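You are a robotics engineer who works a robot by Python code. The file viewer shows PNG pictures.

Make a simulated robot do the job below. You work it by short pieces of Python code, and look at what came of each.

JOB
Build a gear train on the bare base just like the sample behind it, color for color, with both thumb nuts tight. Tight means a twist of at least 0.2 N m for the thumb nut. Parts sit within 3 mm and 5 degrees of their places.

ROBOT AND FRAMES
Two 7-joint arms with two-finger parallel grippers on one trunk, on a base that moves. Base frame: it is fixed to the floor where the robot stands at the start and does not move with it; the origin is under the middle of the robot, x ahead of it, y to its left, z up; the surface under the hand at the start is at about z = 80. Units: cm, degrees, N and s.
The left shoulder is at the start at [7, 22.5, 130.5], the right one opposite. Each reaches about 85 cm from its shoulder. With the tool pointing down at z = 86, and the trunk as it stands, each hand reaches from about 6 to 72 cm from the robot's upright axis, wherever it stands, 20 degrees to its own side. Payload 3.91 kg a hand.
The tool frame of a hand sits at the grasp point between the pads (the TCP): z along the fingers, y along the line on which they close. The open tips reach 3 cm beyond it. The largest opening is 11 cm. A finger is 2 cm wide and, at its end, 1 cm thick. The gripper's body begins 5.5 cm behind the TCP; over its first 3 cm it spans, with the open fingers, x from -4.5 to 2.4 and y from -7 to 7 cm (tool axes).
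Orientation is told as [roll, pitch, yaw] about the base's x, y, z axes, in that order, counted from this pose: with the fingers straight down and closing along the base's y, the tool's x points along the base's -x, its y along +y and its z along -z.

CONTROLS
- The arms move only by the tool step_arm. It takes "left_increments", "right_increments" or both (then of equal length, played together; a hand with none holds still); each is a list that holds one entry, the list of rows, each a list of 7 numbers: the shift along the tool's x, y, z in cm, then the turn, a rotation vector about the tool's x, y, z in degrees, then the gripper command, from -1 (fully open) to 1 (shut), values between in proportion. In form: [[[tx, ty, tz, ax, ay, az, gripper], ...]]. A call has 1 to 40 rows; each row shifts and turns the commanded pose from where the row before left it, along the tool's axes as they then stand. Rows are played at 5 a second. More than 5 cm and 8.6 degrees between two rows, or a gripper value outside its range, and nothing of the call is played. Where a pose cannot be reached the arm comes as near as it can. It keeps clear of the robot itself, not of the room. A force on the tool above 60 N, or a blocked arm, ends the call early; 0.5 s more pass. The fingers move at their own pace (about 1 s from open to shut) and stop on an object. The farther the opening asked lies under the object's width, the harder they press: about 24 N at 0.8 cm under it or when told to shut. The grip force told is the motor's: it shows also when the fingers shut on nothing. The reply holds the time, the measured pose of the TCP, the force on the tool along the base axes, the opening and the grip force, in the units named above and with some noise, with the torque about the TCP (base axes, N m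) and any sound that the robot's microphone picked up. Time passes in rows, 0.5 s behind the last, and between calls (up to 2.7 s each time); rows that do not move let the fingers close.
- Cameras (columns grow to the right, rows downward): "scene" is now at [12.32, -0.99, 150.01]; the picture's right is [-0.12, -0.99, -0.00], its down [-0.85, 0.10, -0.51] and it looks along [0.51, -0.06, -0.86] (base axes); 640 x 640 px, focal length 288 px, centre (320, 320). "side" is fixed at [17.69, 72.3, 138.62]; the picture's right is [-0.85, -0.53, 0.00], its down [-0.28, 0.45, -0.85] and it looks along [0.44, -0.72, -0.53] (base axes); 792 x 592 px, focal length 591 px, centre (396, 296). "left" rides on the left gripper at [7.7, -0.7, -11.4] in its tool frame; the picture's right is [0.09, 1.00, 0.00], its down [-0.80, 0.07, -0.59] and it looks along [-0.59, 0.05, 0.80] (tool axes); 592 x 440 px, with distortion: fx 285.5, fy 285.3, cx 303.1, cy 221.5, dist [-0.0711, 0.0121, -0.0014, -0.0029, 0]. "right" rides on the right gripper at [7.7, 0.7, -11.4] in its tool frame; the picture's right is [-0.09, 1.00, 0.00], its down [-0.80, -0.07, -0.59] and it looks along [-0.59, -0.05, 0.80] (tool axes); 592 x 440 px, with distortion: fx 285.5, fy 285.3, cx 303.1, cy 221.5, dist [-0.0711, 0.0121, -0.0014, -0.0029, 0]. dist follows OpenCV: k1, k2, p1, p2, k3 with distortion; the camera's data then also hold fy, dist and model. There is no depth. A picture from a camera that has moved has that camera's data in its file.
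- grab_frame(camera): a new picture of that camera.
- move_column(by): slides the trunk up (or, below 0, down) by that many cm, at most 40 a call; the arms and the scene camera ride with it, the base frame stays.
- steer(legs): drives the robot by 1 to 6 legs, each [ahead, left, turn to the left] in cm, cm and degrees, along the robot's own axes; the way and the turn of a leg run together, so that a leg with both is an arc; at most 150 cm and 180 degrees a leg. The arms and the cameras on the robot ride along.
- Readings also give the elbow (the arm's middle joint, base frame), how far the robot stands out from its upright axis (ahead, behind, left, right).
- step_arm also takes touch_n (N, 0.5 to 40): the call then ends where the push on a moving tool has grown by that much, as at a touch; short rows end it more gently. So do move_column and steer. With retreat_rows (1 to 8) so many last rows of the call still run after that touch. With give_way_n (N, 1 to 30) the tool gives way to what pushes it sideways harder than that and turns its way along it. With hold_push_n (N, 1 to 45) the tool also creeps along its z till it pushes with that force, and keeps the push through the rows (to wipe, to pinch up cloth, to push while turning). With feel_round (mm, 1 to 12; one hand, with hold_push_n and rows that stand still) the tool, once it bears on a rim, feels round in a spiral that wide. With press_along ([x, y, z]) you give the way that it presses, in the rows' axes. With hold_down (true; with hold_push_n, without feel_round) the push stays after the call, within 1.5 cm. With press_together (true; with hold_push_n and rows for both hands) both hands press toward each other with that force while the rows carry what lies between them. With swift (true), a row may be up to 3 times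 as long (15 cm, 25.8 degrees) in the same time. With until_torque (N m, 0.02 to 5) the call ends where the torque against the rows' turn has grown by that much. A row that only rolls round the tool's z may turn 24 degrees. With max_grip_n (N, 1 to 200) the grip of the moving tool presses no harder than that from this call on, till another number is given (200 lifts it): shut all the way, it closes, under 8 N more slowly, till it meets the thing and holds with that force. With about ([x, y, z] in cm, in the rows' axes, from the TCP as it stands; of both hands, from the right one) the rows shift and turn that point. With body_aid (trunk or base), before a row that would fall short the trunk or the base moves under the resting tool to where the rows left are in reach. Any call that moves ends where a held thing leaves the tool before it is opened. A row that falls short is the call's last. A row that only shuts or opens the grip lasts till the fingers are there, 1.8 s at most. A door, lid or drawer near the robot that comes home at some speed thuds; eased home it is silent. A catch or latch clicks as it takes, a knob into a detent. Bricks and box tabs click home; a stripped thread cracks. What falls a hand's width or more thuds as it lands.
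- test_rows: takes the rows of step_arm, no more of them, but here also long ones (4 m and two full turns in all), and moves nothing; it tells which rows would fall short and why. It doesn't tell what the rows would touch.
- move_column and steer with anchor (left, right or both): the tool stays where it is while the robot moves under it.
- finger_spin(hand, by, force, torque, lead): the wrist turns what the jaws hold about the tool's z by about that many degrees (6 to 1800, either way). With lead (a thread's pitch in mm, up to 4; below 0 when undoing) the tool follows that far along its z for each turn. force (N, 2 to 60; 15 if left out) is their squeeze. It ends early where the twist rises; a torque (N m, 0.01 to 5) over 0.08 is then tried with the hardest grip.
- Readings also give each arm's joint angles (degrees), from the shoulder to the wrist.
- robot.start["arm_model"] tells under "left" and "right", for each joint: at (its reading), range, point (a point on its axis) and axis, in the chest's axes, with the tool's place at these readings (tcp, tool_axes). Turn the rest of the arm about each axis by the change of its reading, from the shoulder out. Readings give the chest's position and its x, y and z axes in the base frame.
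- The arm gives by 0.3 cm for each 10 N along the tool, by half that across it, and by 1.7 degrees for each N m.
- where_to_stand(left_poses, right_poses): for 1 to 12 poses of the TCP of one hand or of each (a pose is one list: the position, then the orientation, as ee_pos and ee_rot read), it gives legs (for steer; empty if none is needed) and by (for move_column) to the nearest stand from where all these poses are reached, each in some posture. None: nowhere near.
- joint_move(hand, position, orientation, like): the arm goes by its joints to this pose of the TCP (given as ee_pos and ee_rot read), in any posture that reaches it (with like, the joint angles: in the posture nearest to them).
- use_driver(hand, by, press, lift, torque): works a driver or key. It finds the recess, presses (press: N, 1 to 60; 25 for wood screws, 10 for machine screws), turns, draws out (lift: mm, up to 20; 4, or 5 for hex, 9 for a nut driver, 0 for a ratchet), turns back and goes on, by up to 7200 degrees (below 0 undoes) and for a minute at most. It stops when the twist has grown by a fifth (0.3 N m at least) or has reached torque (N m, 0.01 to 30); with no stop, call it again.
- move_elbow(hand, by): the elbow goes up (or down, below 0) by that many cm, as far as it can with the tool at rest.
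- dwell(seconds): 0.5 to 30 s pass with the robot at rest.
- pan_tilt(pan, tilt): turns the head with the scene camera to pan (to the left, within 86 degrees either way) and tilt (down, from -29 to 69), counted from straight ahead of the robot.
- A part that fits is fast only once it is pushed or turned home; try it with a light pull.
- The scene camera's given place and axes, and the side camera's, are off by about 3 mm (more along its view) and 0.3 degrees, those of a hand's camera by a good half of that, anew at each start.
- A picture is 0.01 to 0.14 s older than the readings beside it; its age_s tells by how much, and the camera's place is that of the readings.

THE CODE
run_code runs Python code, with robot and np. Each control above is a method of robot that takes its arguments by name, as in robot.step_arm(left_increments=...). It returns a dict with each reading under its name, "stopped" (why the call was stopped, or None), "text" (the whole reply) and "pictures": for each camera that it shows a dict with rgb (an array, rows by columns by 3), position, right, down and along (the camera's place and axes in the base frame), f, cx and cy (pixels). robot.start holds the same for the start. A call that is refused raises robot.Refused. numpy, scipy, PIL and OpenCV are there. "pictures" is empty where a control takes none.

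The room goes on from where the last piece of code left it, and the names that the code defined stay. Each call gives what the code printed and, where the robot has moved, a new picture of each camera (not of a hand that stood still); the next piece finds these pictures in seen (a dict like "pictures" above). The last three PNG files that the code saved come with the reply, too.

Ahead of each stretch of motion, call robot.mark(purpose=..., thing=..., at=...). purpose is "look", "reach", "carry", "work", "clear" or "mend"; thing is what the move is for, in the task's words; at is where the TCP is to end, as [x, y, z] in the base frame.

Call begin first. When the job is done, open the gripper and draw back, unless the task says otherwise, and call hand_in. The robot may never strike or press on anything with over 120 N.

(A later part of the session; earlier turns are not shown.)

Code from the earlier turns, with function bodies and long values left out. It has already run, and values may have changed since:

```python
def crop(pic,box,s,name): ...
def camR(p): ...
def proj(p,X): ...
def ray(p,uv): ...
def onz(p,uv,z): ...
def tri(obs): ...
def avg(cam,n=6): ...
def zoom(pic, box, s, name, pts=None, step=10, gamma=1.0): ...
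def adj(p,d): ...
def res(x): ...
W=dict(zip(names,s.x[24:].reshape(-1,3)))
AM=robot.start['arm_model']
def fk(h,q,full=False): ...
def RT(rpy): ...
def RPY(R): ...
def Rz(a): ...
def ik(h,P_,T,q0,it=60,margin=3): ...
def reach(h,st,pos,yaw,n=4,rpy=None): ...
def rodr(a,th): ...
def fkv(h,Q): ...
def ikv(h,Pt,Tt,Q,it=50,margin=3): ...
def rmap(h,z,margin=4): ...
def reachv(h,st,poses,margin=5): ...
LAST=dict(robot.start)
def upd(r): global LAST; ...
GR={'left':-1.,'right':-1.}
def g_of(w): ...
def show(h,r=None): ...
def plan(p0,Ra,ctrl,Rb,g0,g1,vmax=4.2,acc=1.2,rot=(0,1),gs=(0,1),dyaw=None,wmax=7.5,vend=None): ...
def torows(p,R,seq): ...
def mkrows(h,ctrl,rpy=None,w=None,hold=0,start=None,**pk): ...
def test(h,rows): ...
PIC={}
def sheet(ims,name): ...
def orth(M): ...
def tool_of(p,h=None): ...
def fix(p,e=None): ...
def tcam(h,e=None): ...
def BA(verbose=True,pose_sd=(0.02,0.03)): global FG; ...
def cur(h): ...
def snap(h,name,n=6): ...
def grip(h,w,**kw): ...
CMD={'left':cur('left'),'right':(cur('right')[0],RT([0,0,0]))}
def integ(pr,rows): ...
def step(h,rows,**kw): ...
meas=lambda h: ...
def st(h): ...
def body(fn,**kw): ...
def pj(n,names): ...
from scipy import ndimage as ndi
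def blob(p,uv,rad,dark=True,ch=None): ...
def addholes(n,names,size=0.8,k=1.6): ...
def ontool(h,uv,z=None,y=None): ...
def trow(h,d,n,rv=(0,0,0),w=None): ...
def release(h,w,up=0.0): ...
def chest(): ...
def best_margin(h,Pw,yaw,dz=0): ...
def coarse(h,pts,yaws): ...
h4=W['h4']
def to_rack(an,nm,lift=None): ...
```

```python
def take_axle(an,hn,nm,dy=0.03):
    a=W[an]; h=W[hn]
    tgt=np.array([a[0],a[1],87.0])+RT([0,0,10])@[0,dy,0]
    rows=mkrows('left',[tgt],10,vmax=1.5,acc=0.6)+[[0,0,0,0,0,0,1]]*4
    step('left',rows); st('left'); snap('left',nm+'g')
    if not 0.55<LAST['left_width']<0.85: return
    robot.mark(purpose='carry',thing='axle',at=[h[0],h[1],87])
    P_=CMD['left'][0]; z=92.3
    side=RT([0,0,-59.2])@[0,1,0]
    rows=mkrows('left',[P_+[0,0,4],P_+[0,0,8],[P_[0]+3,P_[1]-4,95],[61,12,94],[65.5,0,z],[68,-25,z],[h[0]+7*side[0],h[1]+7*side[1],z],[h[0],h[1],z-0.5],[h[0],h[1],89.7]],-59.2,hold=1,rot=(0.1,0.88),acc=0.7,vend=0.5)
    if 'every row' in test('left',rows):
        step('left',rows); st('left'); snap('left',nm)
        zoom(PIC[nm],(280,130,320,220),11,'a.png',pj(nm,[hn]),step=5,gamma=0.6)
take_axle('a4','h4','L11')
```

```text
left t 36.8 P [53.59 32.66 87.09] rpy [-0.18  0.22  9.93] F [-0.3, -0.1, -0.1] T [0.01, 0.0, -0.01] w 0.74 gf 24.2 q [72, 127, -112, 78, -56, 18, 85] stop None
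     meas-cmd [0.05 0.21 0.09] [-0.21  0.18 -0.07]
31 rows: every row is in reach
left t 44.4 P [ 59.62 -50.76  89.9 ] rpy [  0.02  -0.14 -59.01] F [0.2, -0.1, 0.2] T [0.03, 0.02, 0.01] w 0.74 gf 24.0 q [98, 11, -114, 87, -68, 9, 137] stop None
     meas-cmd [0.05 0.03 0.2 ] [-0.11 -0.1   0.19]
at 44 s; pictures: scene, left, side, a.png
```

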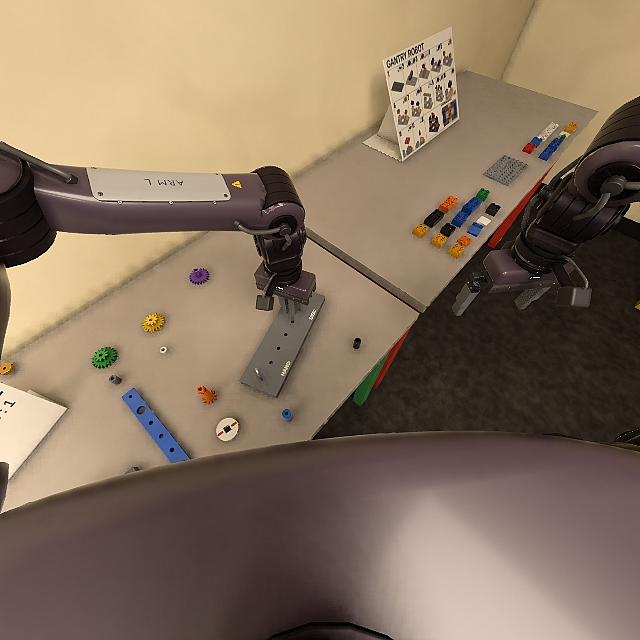

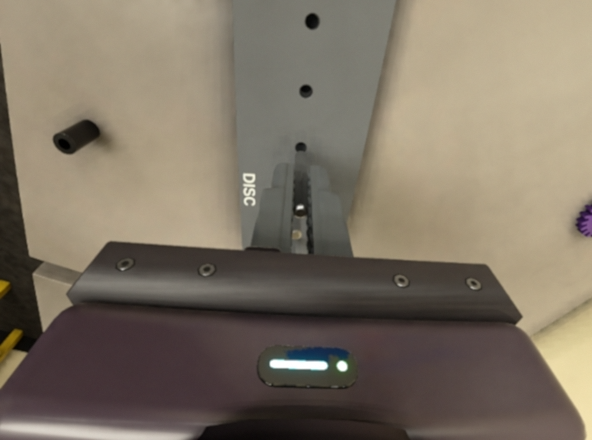

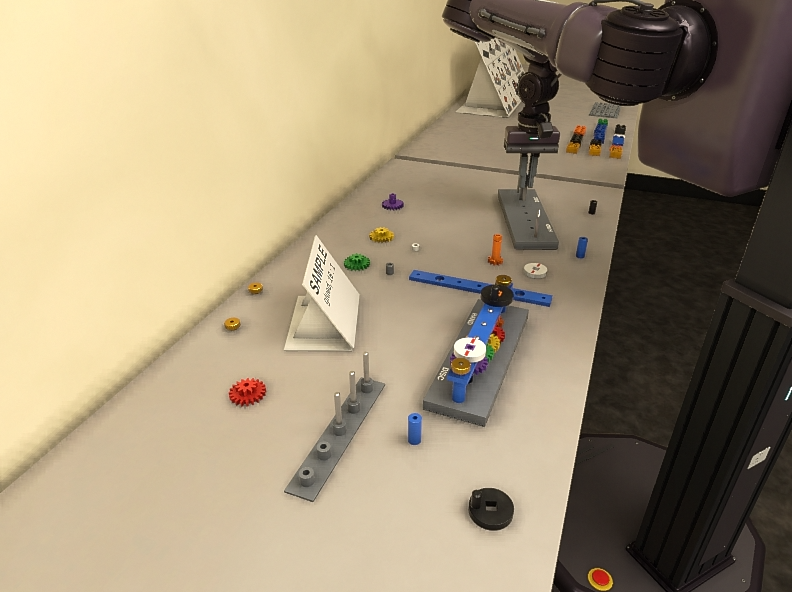

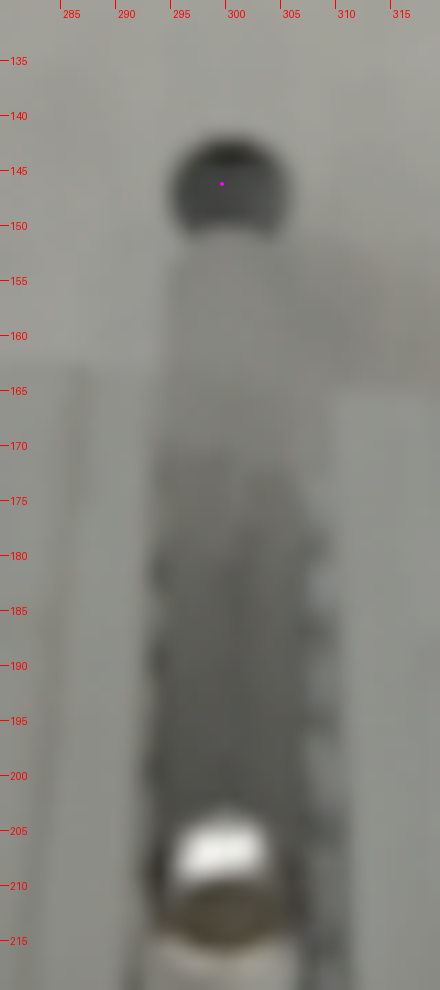

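```python
def axle_err(nm,hn):
    p=PIC[nm]; g=p['rgb'].astype(float).mean(2); P_,R=tool_of(p); zh=(R.T@(W[hn]-P_))[2]
    zt=6.55+(tool_of(PIC[nm+'g'])[0][2]-87.01) if nm+'g' in PIC else 6.55
    sub=g[138:154,288:313]; bg=np.median(g[130:139,294:306]); dk=np.percentile(sub,8)
    w=np.clip(((bg-sub)/(bg-dk)-.3)/.4,0,1); u=288+(w[:10].sum(0)*np.arange(25)).sum()/w[:10].sum()
    col=np.mean([ndi.map_coordinates(g,[np.arange(134,158,.05),np.full(480,u+d)],order=1) for d in(-1,0,1)],0); vv=np.arange(134,158,.05)
    i=np.where(col<(bg+col.min())/2)[0][0]; ax=np.median(col[-80:]); mid=np.median(col[i+30:i+90]); j=np.where(col<(ax+mid)/2)[0][-1]
    hole=ontool('left',(u,vv[i]+5.2),z=zh); hole[0]=ontool('left',(u,vv[i]),z=zh)[0]-0.41
    axx=ontool('left',(300.2,vv[j]),z=zt)[0]-0.40
    print('u',round(u,2),'v',vv[i].round(2),vv[j].round(2),'hole',hole,'axle x',round(axx,3)); return np.array([hole[0]-axx,hole[1]+0.02])
print(axle_err('L7','h5'))
def put_axle(e):
    z0=cur('left')[0][2]
    rows=trow('left',(e[0],e[1],z0-89.2),2)+trow('left',(0,0,2.7),13)
    r=step('left',rows,touch_n=6); st('left'); z=cur('left')[0][2]
    if z>87.3: print('NOT IN'); return False
    robot.mark(purpose='clear',thing='axle',at=[*CMD['left'][0][:2],92])
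    release('left',2.6); P_=CMD['left'][0]
    step('left',mkrows('left',[[P_[0],P_[1],91.3]],vmax=3,acc=1.2,vend=2.5)); return True
e=axle_err('L11','h4'); print(e)
if np.abs(e).max()<0.15 and put_axle(e):
    snap('left','L12'); to_rack('a3','L13')
```

```text
u 299.69 v 142.7 148.55 hole [-0.08 -0.06  7.78] axle x 0.01
[-0.09 -0.04]
u 300.38 v 142.05 150.3 hole [-0.07 -0.01  7.9 ] axle x -0.145
[0.07 0.01]
left t 47.9 P [ 59.6  -50.77  87.05] rpy [ -0.01  -0.18 -58.99] F [-0.7, 0.2, 0.8] T [-0.03, 0.02, 0.03] w 0.74 gf 23.9 q [95, 10, -115, 85, -66, 6, 136] stop stopped in row 15 (left hand): the force on the tool changed by as much as was asked; the commanded pose now lies on the row's line, as far along as the tool got
   >> stopped in row 15 (left hand): the force on the tool changed by as much as was asked; the commanded pose now lies on the row's line, as far along as the tool got
     meas-cmd [0. 0. 0.] [-0.15 -0.08  0.21]
26 rows: every row is in reach
left t 56.0 P [54.34 28.23 90.74] rpy [-0.06  0.1   9.97] F [-0.2, -0.3, 0.2] T [0.02, -0.01, -0.02] w 2.58 gf 0.1 q [64, 133, -102, 92, -58, 17, 92] stop None
     meas-cmd [-0.02  0.2  -0.26] [-0.08  0.09 -0.03]
predicted in tool [ 0.01 -0.2   3.65] [296.83 174.04]
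at 56 s; pictures: scene, left, side, a.png
```

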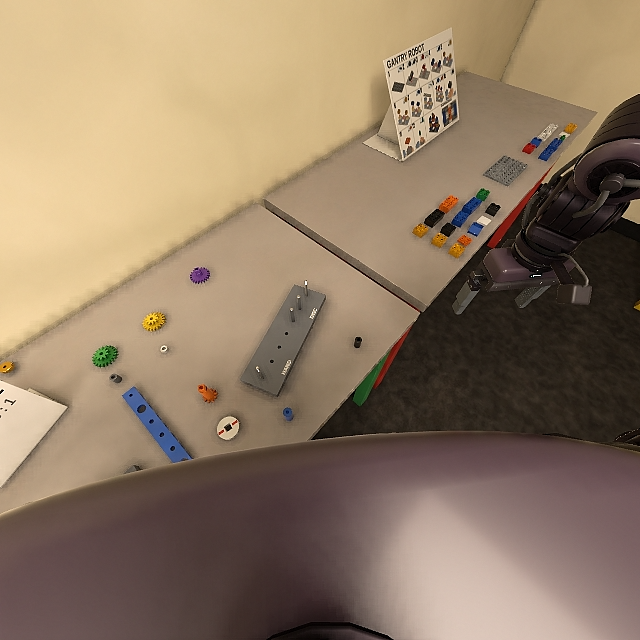

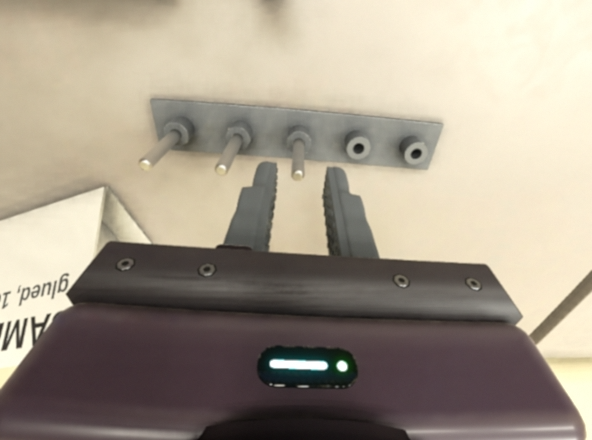

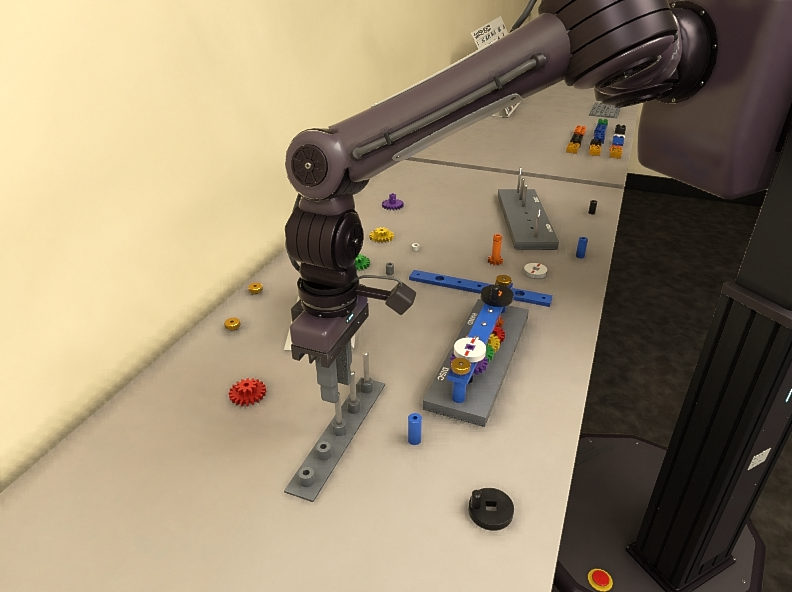

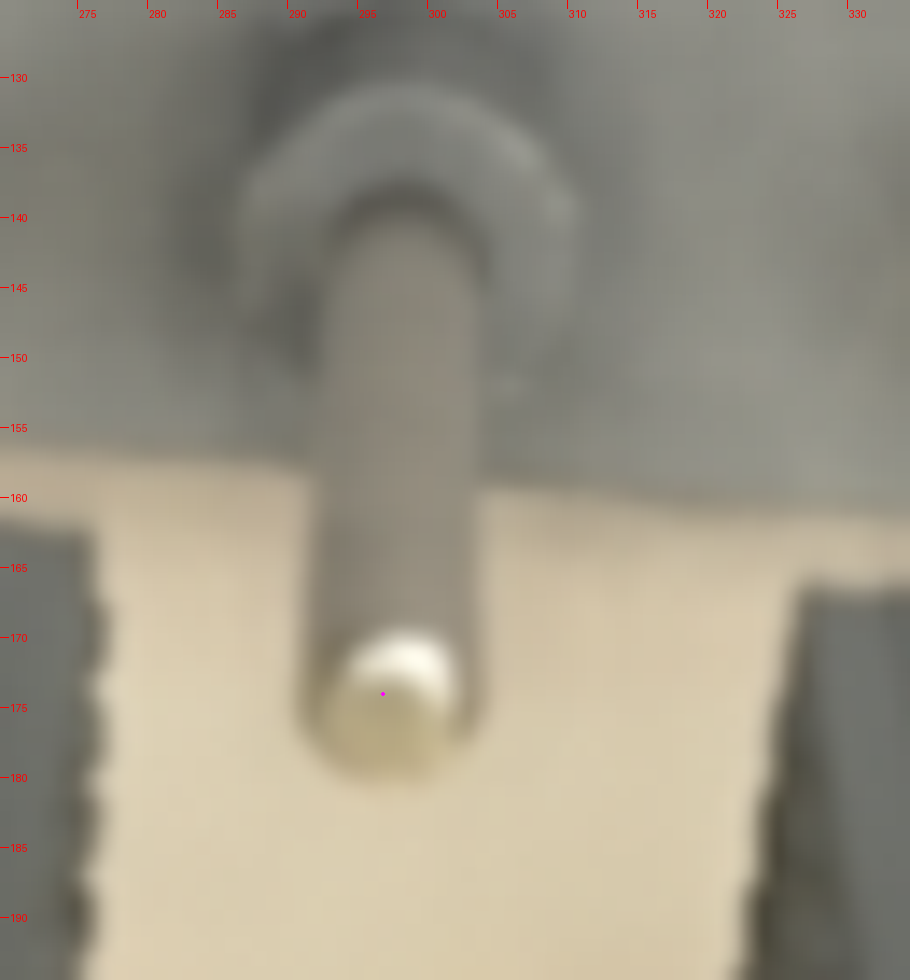

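```python
take_axle('a3','h3','L14',dy=-0.16)
e=axle_err('L14','h3'); print(e)
```

```text
left t 58.6 P [54.23 28.1  86.76] rpy [-0.02  0.25  9.94] F [0.4, 1.2, -0.4] T [0.04, 0.02, 0.01] w 0.71 gf 23.9 q [68, 129, -109, 90, -54, 14, 93] stop None
     meas-cmd [-0.16  0.23 -0.24] [-0.06  0.25 -0.06]
29 rows: every row is in reach
left t 65.3 P [ 57.64 -47.61  89.62] rpy [  0.19  -0.25 -58.96] F [-0.7, -0.2, -0.1] T [-0.01, 0.02, 0.04] w 0.71 gf 23.4 q [97, 17, -111, 96, -70, 4, 140] stop None
     meas-cmd [ 0.01 -0.09 -0.08] [-0.12 -0.29  0.24]
u 300.14 v 142.2 150.95 hole [ 0.03 -0.03  7.62] axle x -0.051
[ 0.08 -0.01]
at 65 s; pictures: scene, left, side, a.png
```

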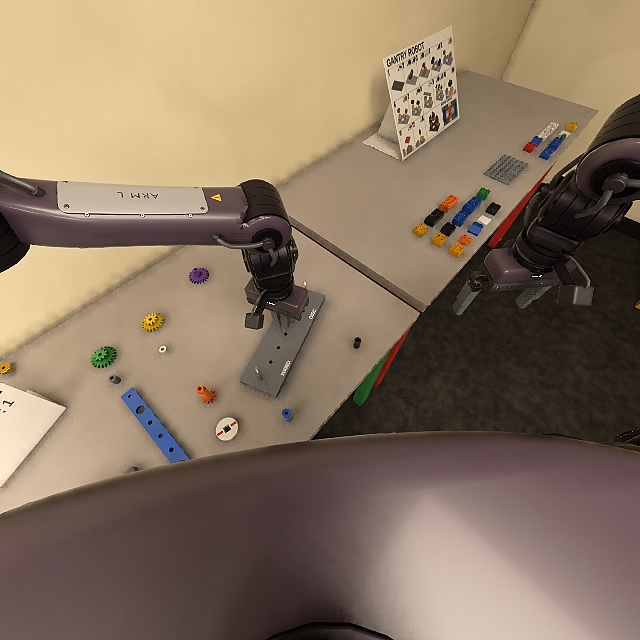

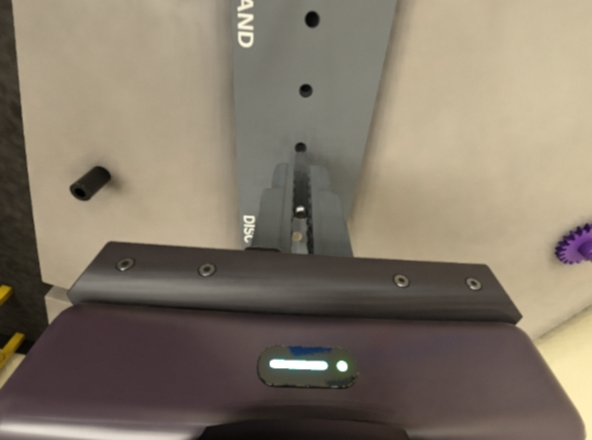

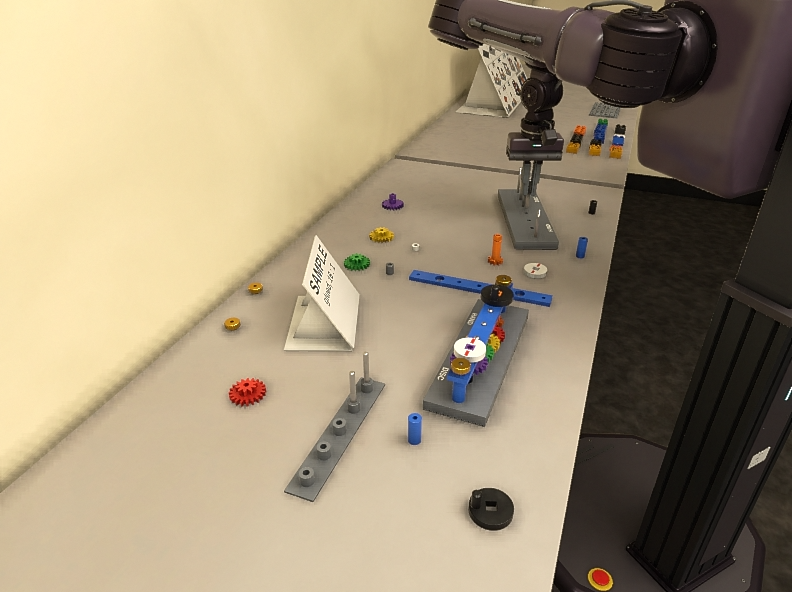

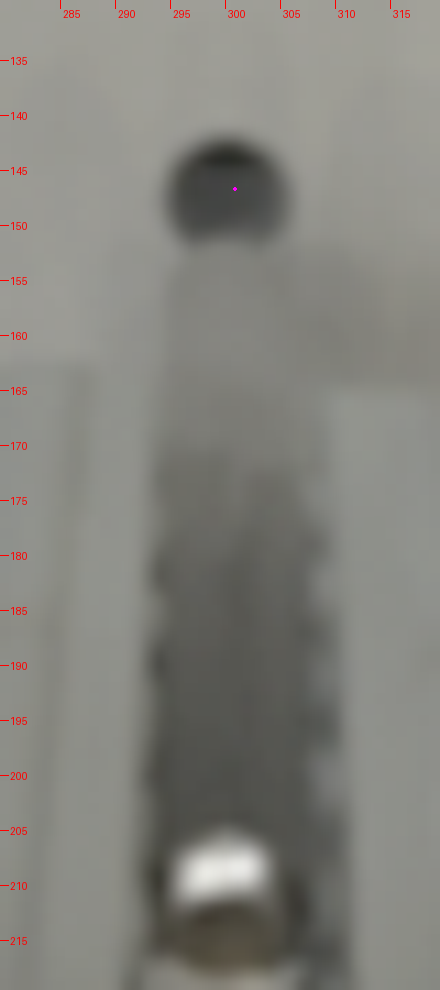

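```python
def put_axle(e,zg):
    z0=cur('left')[0][2]
    rows=trow('left',(e[0],e[1],z0-(zg+2.2)),2)+trow('left',(0,0,2.8),14)
    r=step('left',rows,touch_n=6); st('left'); z=cur('left')[0][2]
    if z>zg+0.2: print('NOT IN'); return False
    robot.mark(purpose='clear',thing='axle',at=[*CMD['left'][0][:2],92])
    release('left',2.6); P_=CMD['left'][0]
    step('left',mkrows('left',[[P_[0],P_[1],91.5]],vmax=3,acc=1.2,vend=2.5)); return True
zg=lambda nm:tool_of(PIC[nm+'g'])[0][2]
if put_axle(e,zg('L14')):
    snap('left','L15'); to_rack('a2','L16')
```

```text
left t 68.7 P [ 57.58 -47.43  86.83] rpy [ -0.1    0.15 -59.07] F [0.6, -0.9, -0.8] T [-0.06, -0.02, -0.02] w 0.71 gf 23.9 q [93, 16, -112, 94, -68, 2, 139] stop stopped in row 15 (left hand): the force on the tool changed by as much as was asked; the commanded pose now lies on the row's line, as far along as the tool got
   >> stopped in row 15 (left hand): the force on the tool changed by as much as was asked; the commanded pose now lies on the row's line, as far along as the tool got
     meas-cmd [0. 0. 0.] [0.08 0.16 0.13]
25 rows: every row is in reach
left t 77.2 P [54.99 23.6  90.72] rpy [-0.05  0.18 10.22] F [-0.4, -0.2, -0.2] T [-0.01, 0.01, 0.01] w 2.62 gf 0.0 q [69, 134, -101, 100, -62, 10, 97] stop None
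     meas-cmd [-0.16 -0.03 -0.28] [-0.08  0.16  0.22]
predicted in tool [-0.17  0.    3.63] [299.98 177.18]
at 77 s; pictures: scene, left, side, a.png
```

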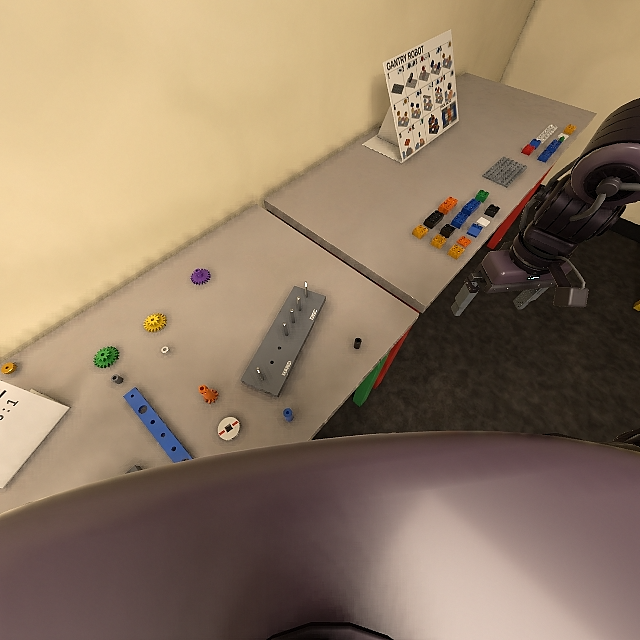

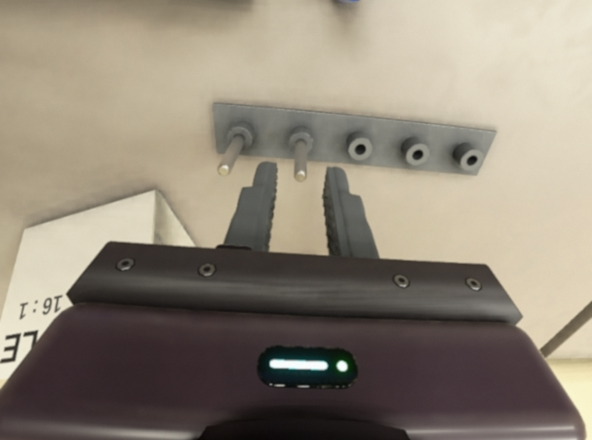

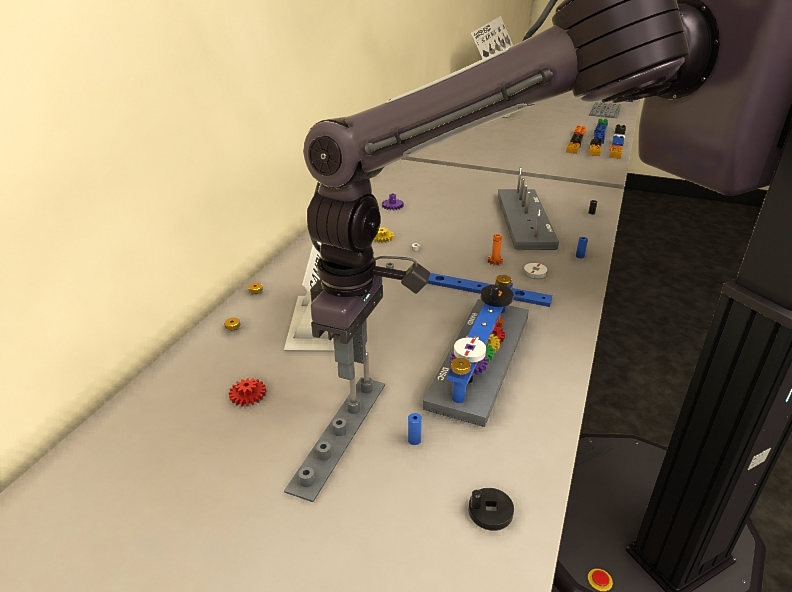

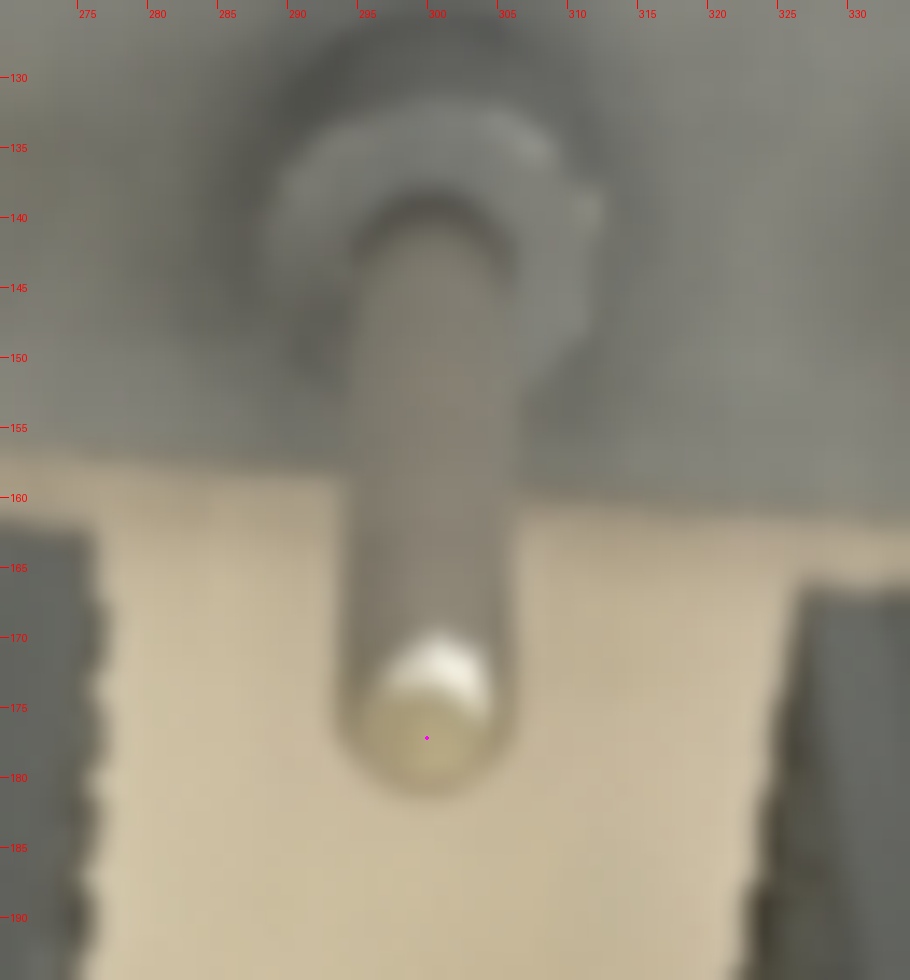

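```python
take_axle('a2','h2','L17',dy=-0.04)
e=axle_err('L17','h2'); print(e)
if np.abs(e).max()<0.25 and put_axle(e,zg('L17')):
    snap('left','L18'); to_rack('a1','L19')
```

```text
left t 79.9 P [55.07 23.59 86.87] rpy [-0.11  0.19 10.31] F [1.4, 0.4, 0.1] T [-0.01, 0.02, 0.02] w 0.7 gf 24.3 q [72, 131, -108, 97, -57, 8, 98] stop None
     meas-cmd [-0.08 -0.   -0.13] [-0.14  0.17  0.31]
28 rows: every row is in reach
left t 86.5 P [ 55.78 -44.16  89.63] rpy [  0.12  -0.16 -59.04] F [-0.1, -1.1, -0.5] T [0.0, 0.0, 0.03] w 0.7 gf 23.9 q [98, 22, -113, 106, -69, 1, 144] stop None
     meas-cmd [ 0.1   0.1  -0.07] [-0.08 -0.19  0.17]
u 298.69 v 141.75 151.15 hole [ 0.04 -0.14  7.63] axle x -0.114
[ 0.16 -0.12]
left t 90.0 P [ 55.64 -44.17  86.81] rpy [  0.13  -0.14 -58.97] F [-0.1, 0.3, 0.2] T [-0.02, -0.02, 0.01] w 0.7 gf 23.8 q [95, 20, -115, 104, -66, -1, 144] stop stopped in row 15 (left hand): the force on the tool changed by as much as was asked; the commanded pose now lies on the row's line, as far along as the tool got
   >> stopped in row 15 (left hand): the force on the tool changed by as much as was asked; the commanded pose now lies on the row's line, as far along as the tool got
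     meas-cmd [0. 0. 0.] [-0.05 -0.18  0.23]
23 rows: every row is in reach
left t 97.9 P [55.71 19.21 91.03] rpy [0.05 0.07 9.75] F [-0.2, -0.5, -0.3] T [0.0, 0.03, 0.02] w 2.61 gf 0.0 q [65, 134, -98, 109, -60, 8, 106] stop None
     meas-cmd [-0.23  0.    0.03] [ 0.03  0.08 -0.25]
predicted in tool [-0.23 -0.05  3.95] [299.13 175.48]
at 98 s; pictures: scene, left, side, a.png
```

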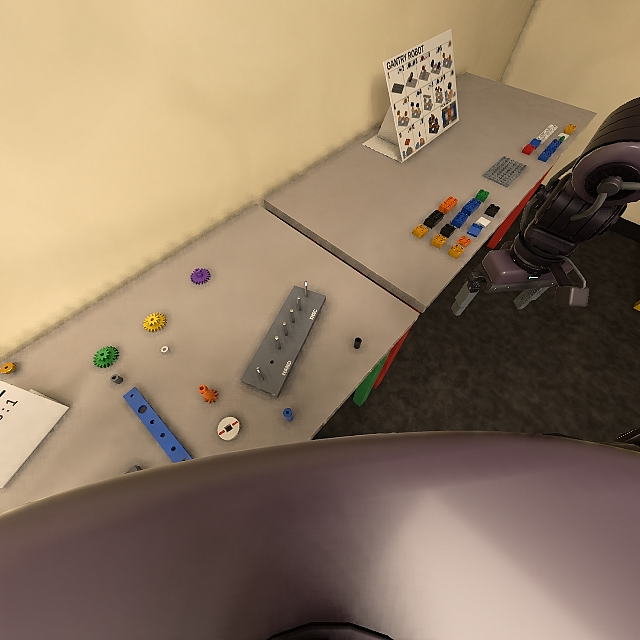

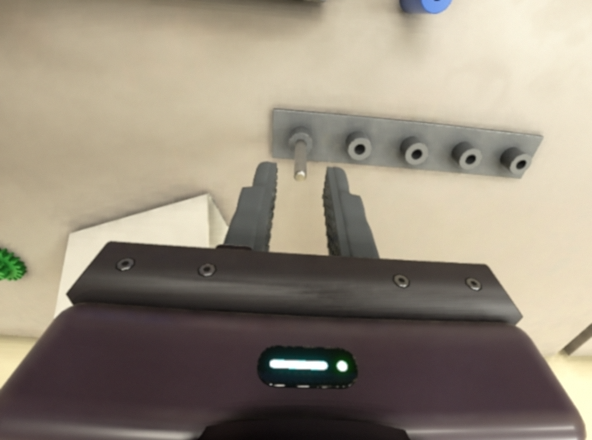

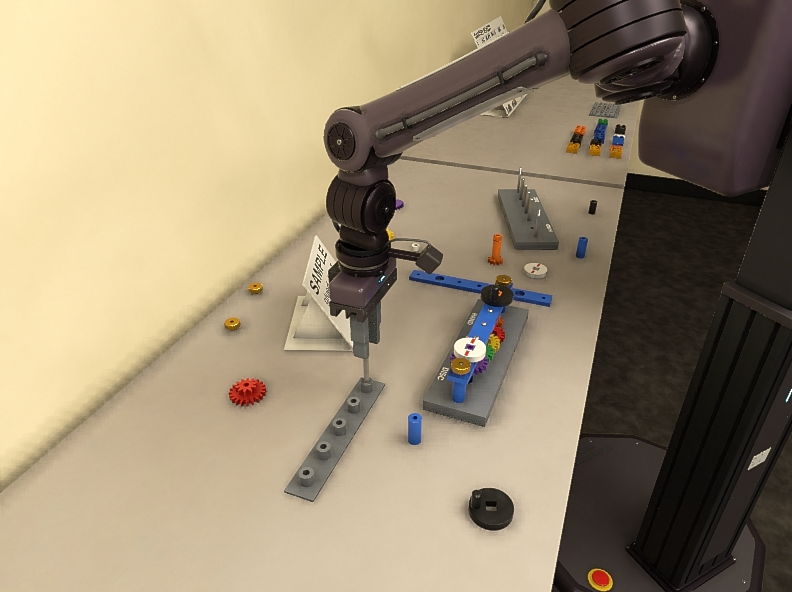

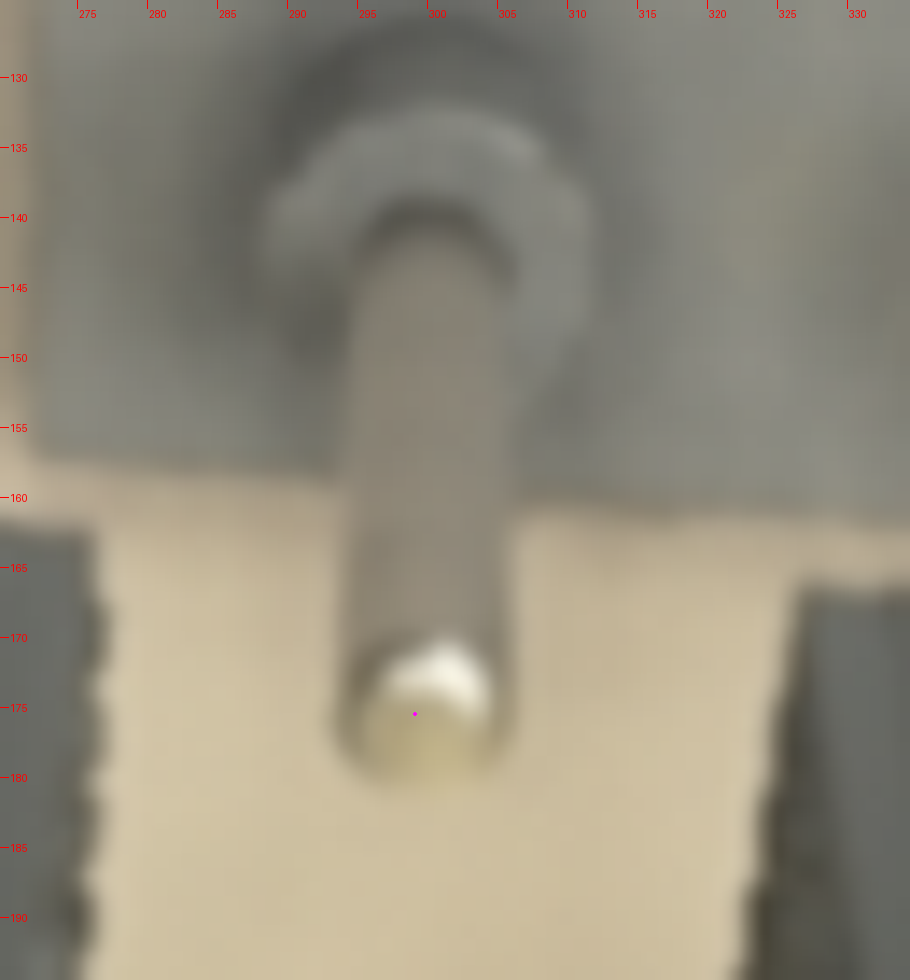

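```python
W['a1']=W['a1']+[0.2,0.035,0]
take_axle('a1','h1','L20',dy=-0.02)
e=axle_err('L20','h1'); print(e)
if np.abs(e).max()<0.25 and put_axle(e,zg('L20')):
    snap('left','L21'); PIC['C1']=dict(avg('scene'),hand='scene'); PIC['S1']=dict(avg('side'),hand='side')
    zoom(PIC['L21'],(240,100,360,260),7,'b.png',gamma=0.7)
```

```text
left t 100.6 P [55.85 19.19 87.  ] rpy [-0.    0.06 10.29] F [-0.9, -0.6, -0.1] T [-0.01, -0.03, -0.05] w 0.68 gf 23.8 q [67, 130, -105, 106, -55, 6, 106] stop None
     meas-cmd [-0.29 -0.03  0.  ] [-0.02  0.06  0.29]
26 rows: every row is in reach
left t 106.7 P [ 53.64 -40.97  89.81] rpy [  0.05   0.05 -59.26] F [1.0, -0.1, 0.0] T [0.0, 0.01, -0.02] w 0.68 gf 24.0 q [97, 26, -111, 114, -71, -2, 148] stop None
     meas-cmd [-0.09  0.02  0.11] [ 0.07 -0.02 -0.06]
u 302.86 v 143.85 150.45 hole [-0.15  0.17  7.81] axle x -0.119
[-0.03  0.19]
left t 110.2 P [ 53.81 -40.9   87.03] rpy [ -0.04   0.07 -59.22] F [-1.2, -0.5, -0.3] T [-0.04, 0.07, -0.03] w 0.68 gf 23.9 q [94, 26, -113, 112, -68, -5, 145] stop stopped in row 15 (left hand): the force on the tool changed by as much as was asked; the commanded pose now lies on the row's line, as far along as the tool got
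   >> stopped in row 15 (left hand): the force on the tool changed by as much as was asked; the commanded pose now lies on the row's line, as far along as the tool got
     meas-cmd [0. 0. 0.] [ 0.03  0.07 -0.02]
at 113 s; pictures: scene, left, side, a.png, b.png
```

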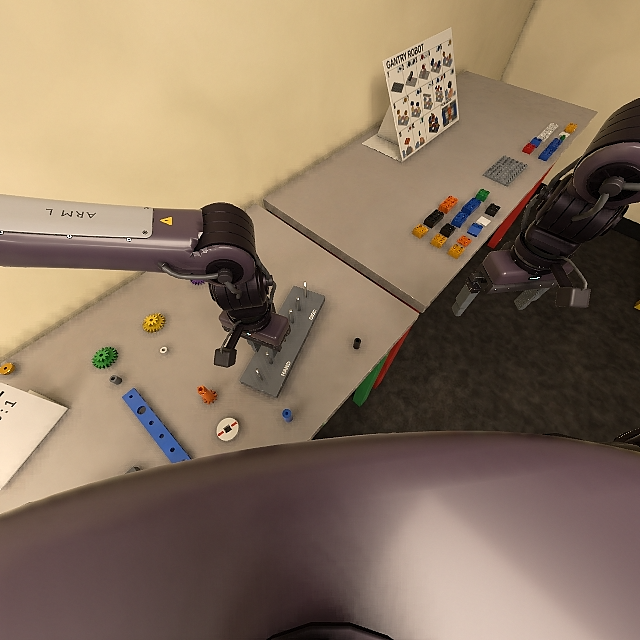

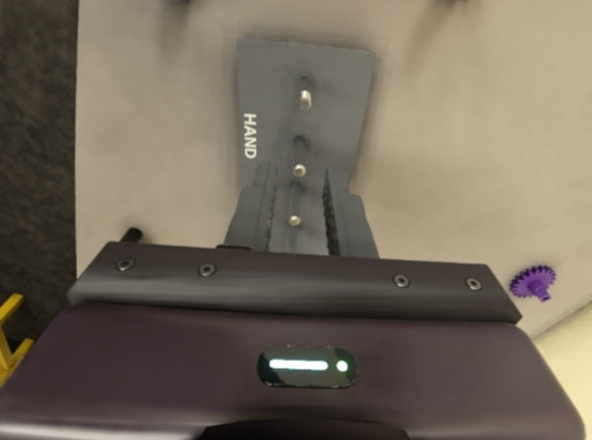

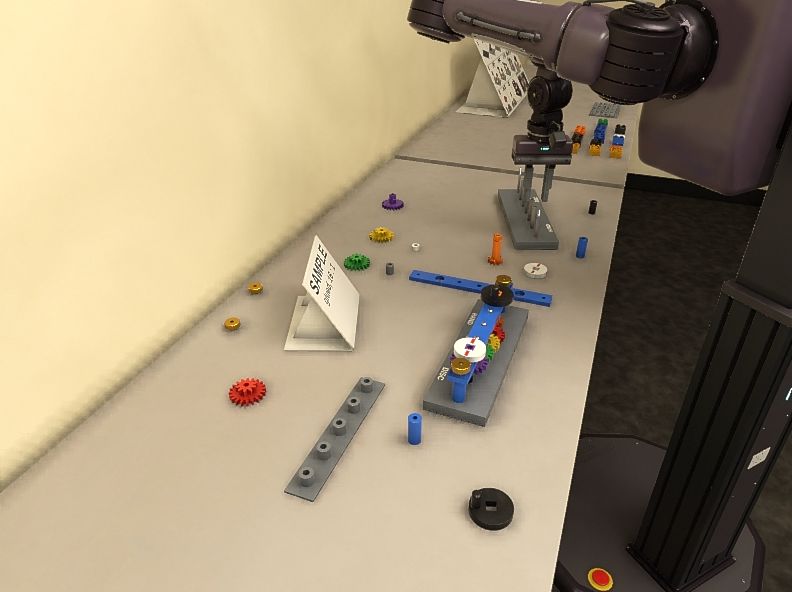

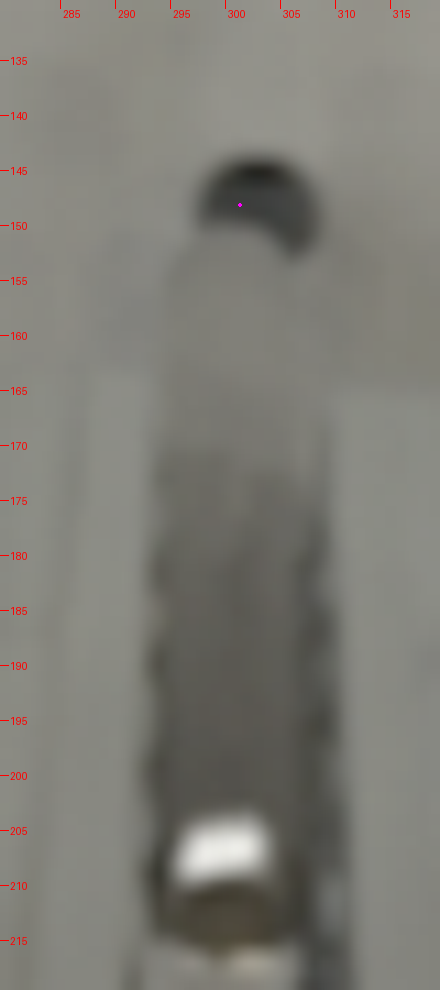

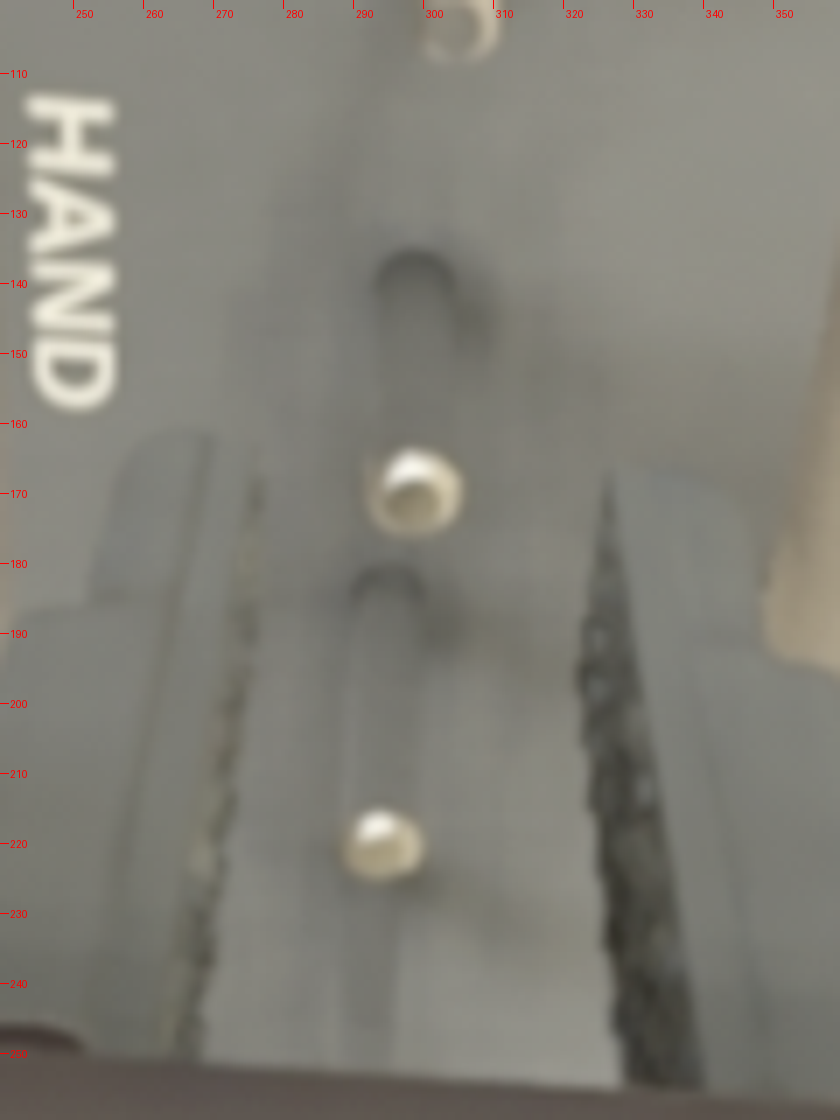

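```python
def topblob(p,uv,rad):
    a=p['rgb'].astype(float); g=a[...,0]*1.0+0.6*(a[...,0]-a[...,2])
    u,v=uv; yy,xx=np.mgrid[0:g.shape[0],0:g.shape[1]]
    for it in range(4):
        d=np.hypot(xx-u,yy-v); bg=np.median(g[(d>rad+1.5)&(d<rad+4)]); fg=np.percentile(g[d<rad*.8],35)
        m=((g>bg+0.45*(fg-bg))&(d<rad+2.5)); m=ndi.binary_fill_holes(m)
        u,v=xx[m].mean(),yy[m].mean()
    return np.array([u,v]),2*np.sqrt(m.sum()/np.pi)
ZT=87.0
def tops(nm,names,verbose=True):
    q=fix(PIC[nm]); out=[]
    for h in names:
        X=np.array([*W[h][:2],ZT if h[0]=='h' else 88.1]); uv=proj(q,X); rp=0.4*q['f']/((X-q['position'])@q['along'])
        c,dm=topblob(PIC[nm],uv,rp); d=(onz(q,c,X[2])-X)[:2]; out.append(d)
        if verbose: print(nm,h,c,'dia',round(dm/rp*.4,2),'off',d)
    return np.array(out)
tops('L21',['h1','h2']);tops('L18',['h2','h3']);tops('L15',['h3','h4']);tops('L12',['h4','h5']);tops('L9',['h5'])
YW=-59.2
def hover(h,n,z,w,yaw,nm,via=(),thing=None,zg=None,box=None,**pk):
    a=W[n]; robot.mark(purpose='reach',thing=thing or n,at=[a[0],a[1],zg or z-3])
    rows=mkrows(h,list(via)+[[a[0],a[1],z+3],[a[0],a[1],z]],yaw,w=w,hold=1,vend=0.6,**pk)
    if 'every row' in test(h,rows):
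        step(h,rows); st(h); snap(h,nm)
        zoom(PIC[nm],box or (260,120,345,205),12,'a.png',pj(nm,[n]),step=5); print(pj(nm,[n])); return True
P_=CMD['left'][0]
hover('left','white',85.6,3.2,YW,'L22',via=[[P_[0]+4,P_[1]+4,93]],thing='white spacer',zg=83.4)
```

```text
L21 h1 [298.95 169.99] dia 0.85 off [0.04 0.12]
L21 h2 [294.56 220.03] dia 0.73 off [0.04 0.1 ]
L18 h2 [302.03 169.  ] dia 0.78 off [ 0.15 -0.07]
L18 h3 [297.47 218.45] dia 0.75 off [ 0.17 -0.08]
L15 h3 [302.43 170.36] dia 0.79 off [0.06 0.14]
L15 h4 [297.76 219.95] dia 0.72 off [0.07 0.15]
L12 h4 [301.1  171.19] dia 0.78 off [0.12 0.11]
L12 h5 [295.9  221.24] dia 0.7 off [0.1 0.1]
L9 h5 [301.4  168.26] dia 0.8 off [0.1 0.1]
13 rows: every row is in reach
left t 116.8 P [ 72.01 -22.79  85.41] rpy [  0.13  -0.13 -59.06] F [-0.3, -0.2, 0.4] T [-0.02, 0.02, -0.01] w 3.22 gf 0.1 q [100, 59, -124, 101, -63, 0, 102] stop None
     meas-cmd [-0.04 -0.08 -0.19] [-0.05 -0.18  0.14]
[301.38 167.72]
at 117 s; pictures: scene, left, side, a.png
```

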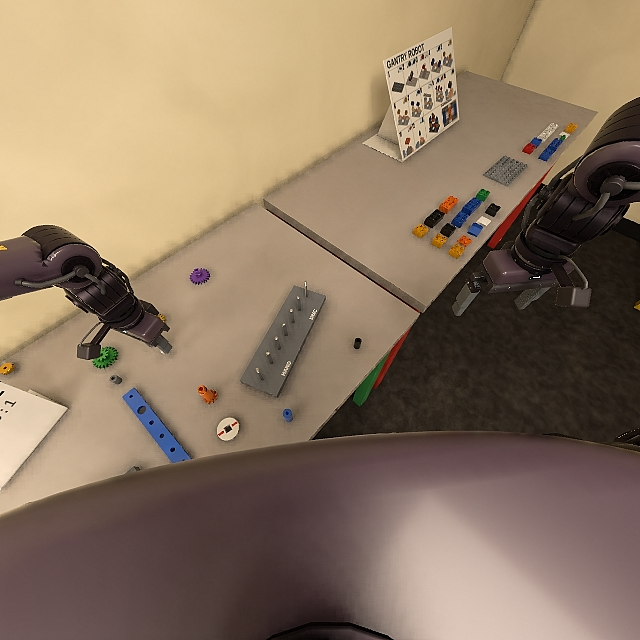

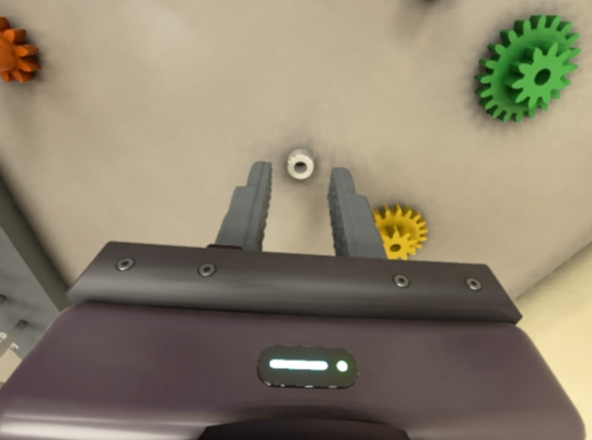

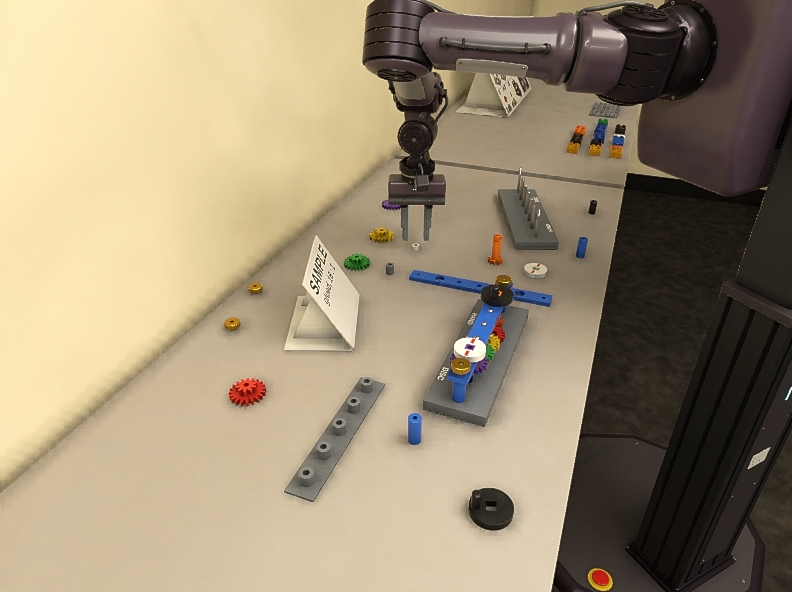

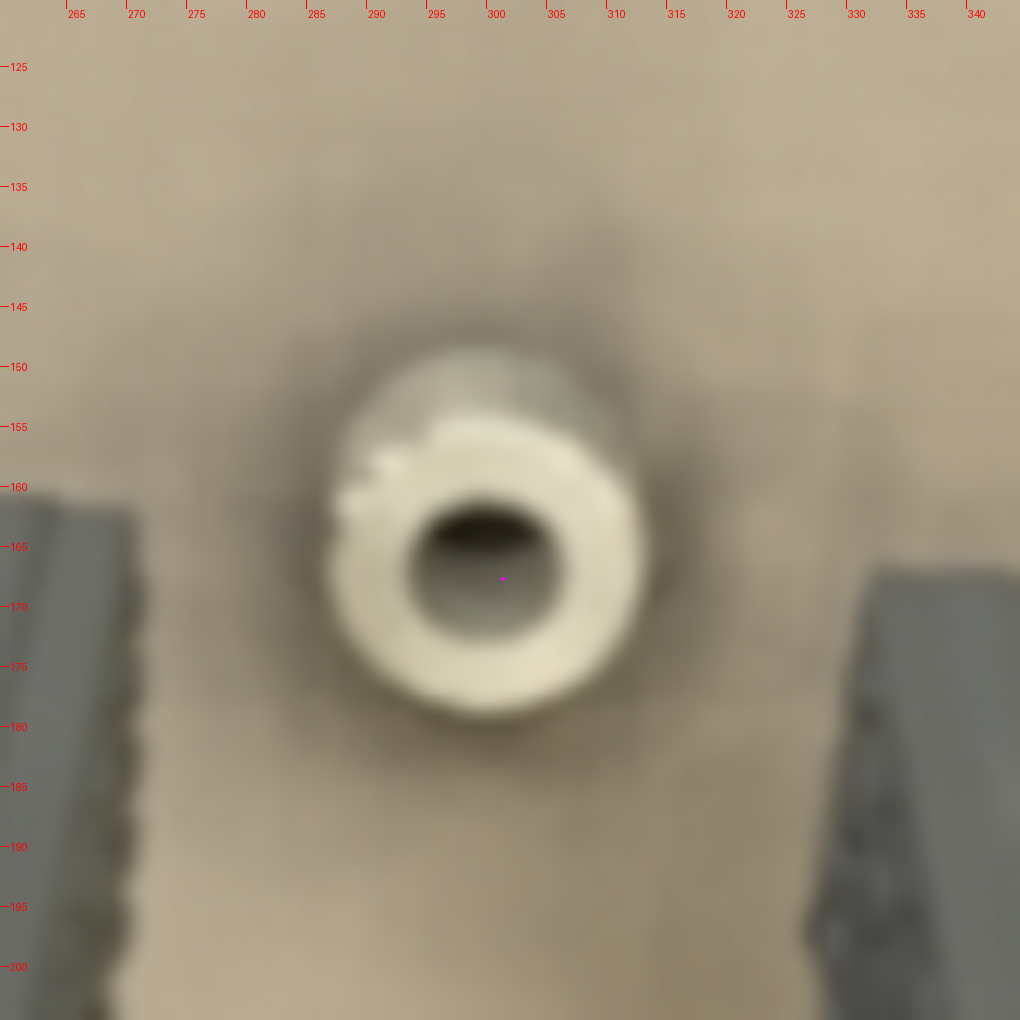

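```python
def intool(nm,uv,zw):
    p=PIC[nm]; P_,R=tool_of(p); X=onz(fix(p),uv,zw); return R.T@(X-P_),X
def grasp(h,d,zg,nm,w=0,hold=4,guard=None,dyaw=0,vmax=1.2):
    # d: tool-frame shift, zg: measured TCP height wanted
    Pm,Rm=cur(h); P_,R=CMD[h]; tgt=P_+R@[d[0],d[1],0]+[0,0,zg-Pm[2]]
    yaw=RPY(R)[2]+dyaw
    rows=mkrows(h,[[tgt[0],tgt[1],(P_[2]+tgt[2])/2],tgt],yaw,vmax=vmax,acc=0.5,vend=0.3,rot=(0,.6))
    if guard:
        r=step(h,rows,touch_n=guard); 
        if r['stopped']: st(h); step(h,trow(h,(0,0,-0.15),1))
        step(h,[[0,0,0,0,0,0,g_of(w)]]*hold)
    else: step(h,rows+[[0,0,0,0,0,0,g_of(w)]]*hold)
    st(h); snap(h,nm)
d,X=intool('L22',(300,167),81.0); print(d,X)
grasp('left',d,83.35,'L23',guard=5)
zoom(PIC['L23'],(270,145,330,205),14,'a.png',step=5)
```

```text
[ 0.11 -0.02  4.41] [ 71.95 -22.72  81.  ]
left t 119.5 P [ 71.89 -22.58  83.34] rpy [  0.14  -0.05 -58.98] F [0.2, 0.6, 0.2] T [-0.02, 0.0, 0.03] w 1.49 gf 23.6 q [96, 58, -124, 100, -61, -2, 101] stop None
     meas-cmd [-0.08  0.05 -0.2 ] [ 0.03 -0.15  0.22]
at 120 s; pictures: scene, left, side, a.png
```

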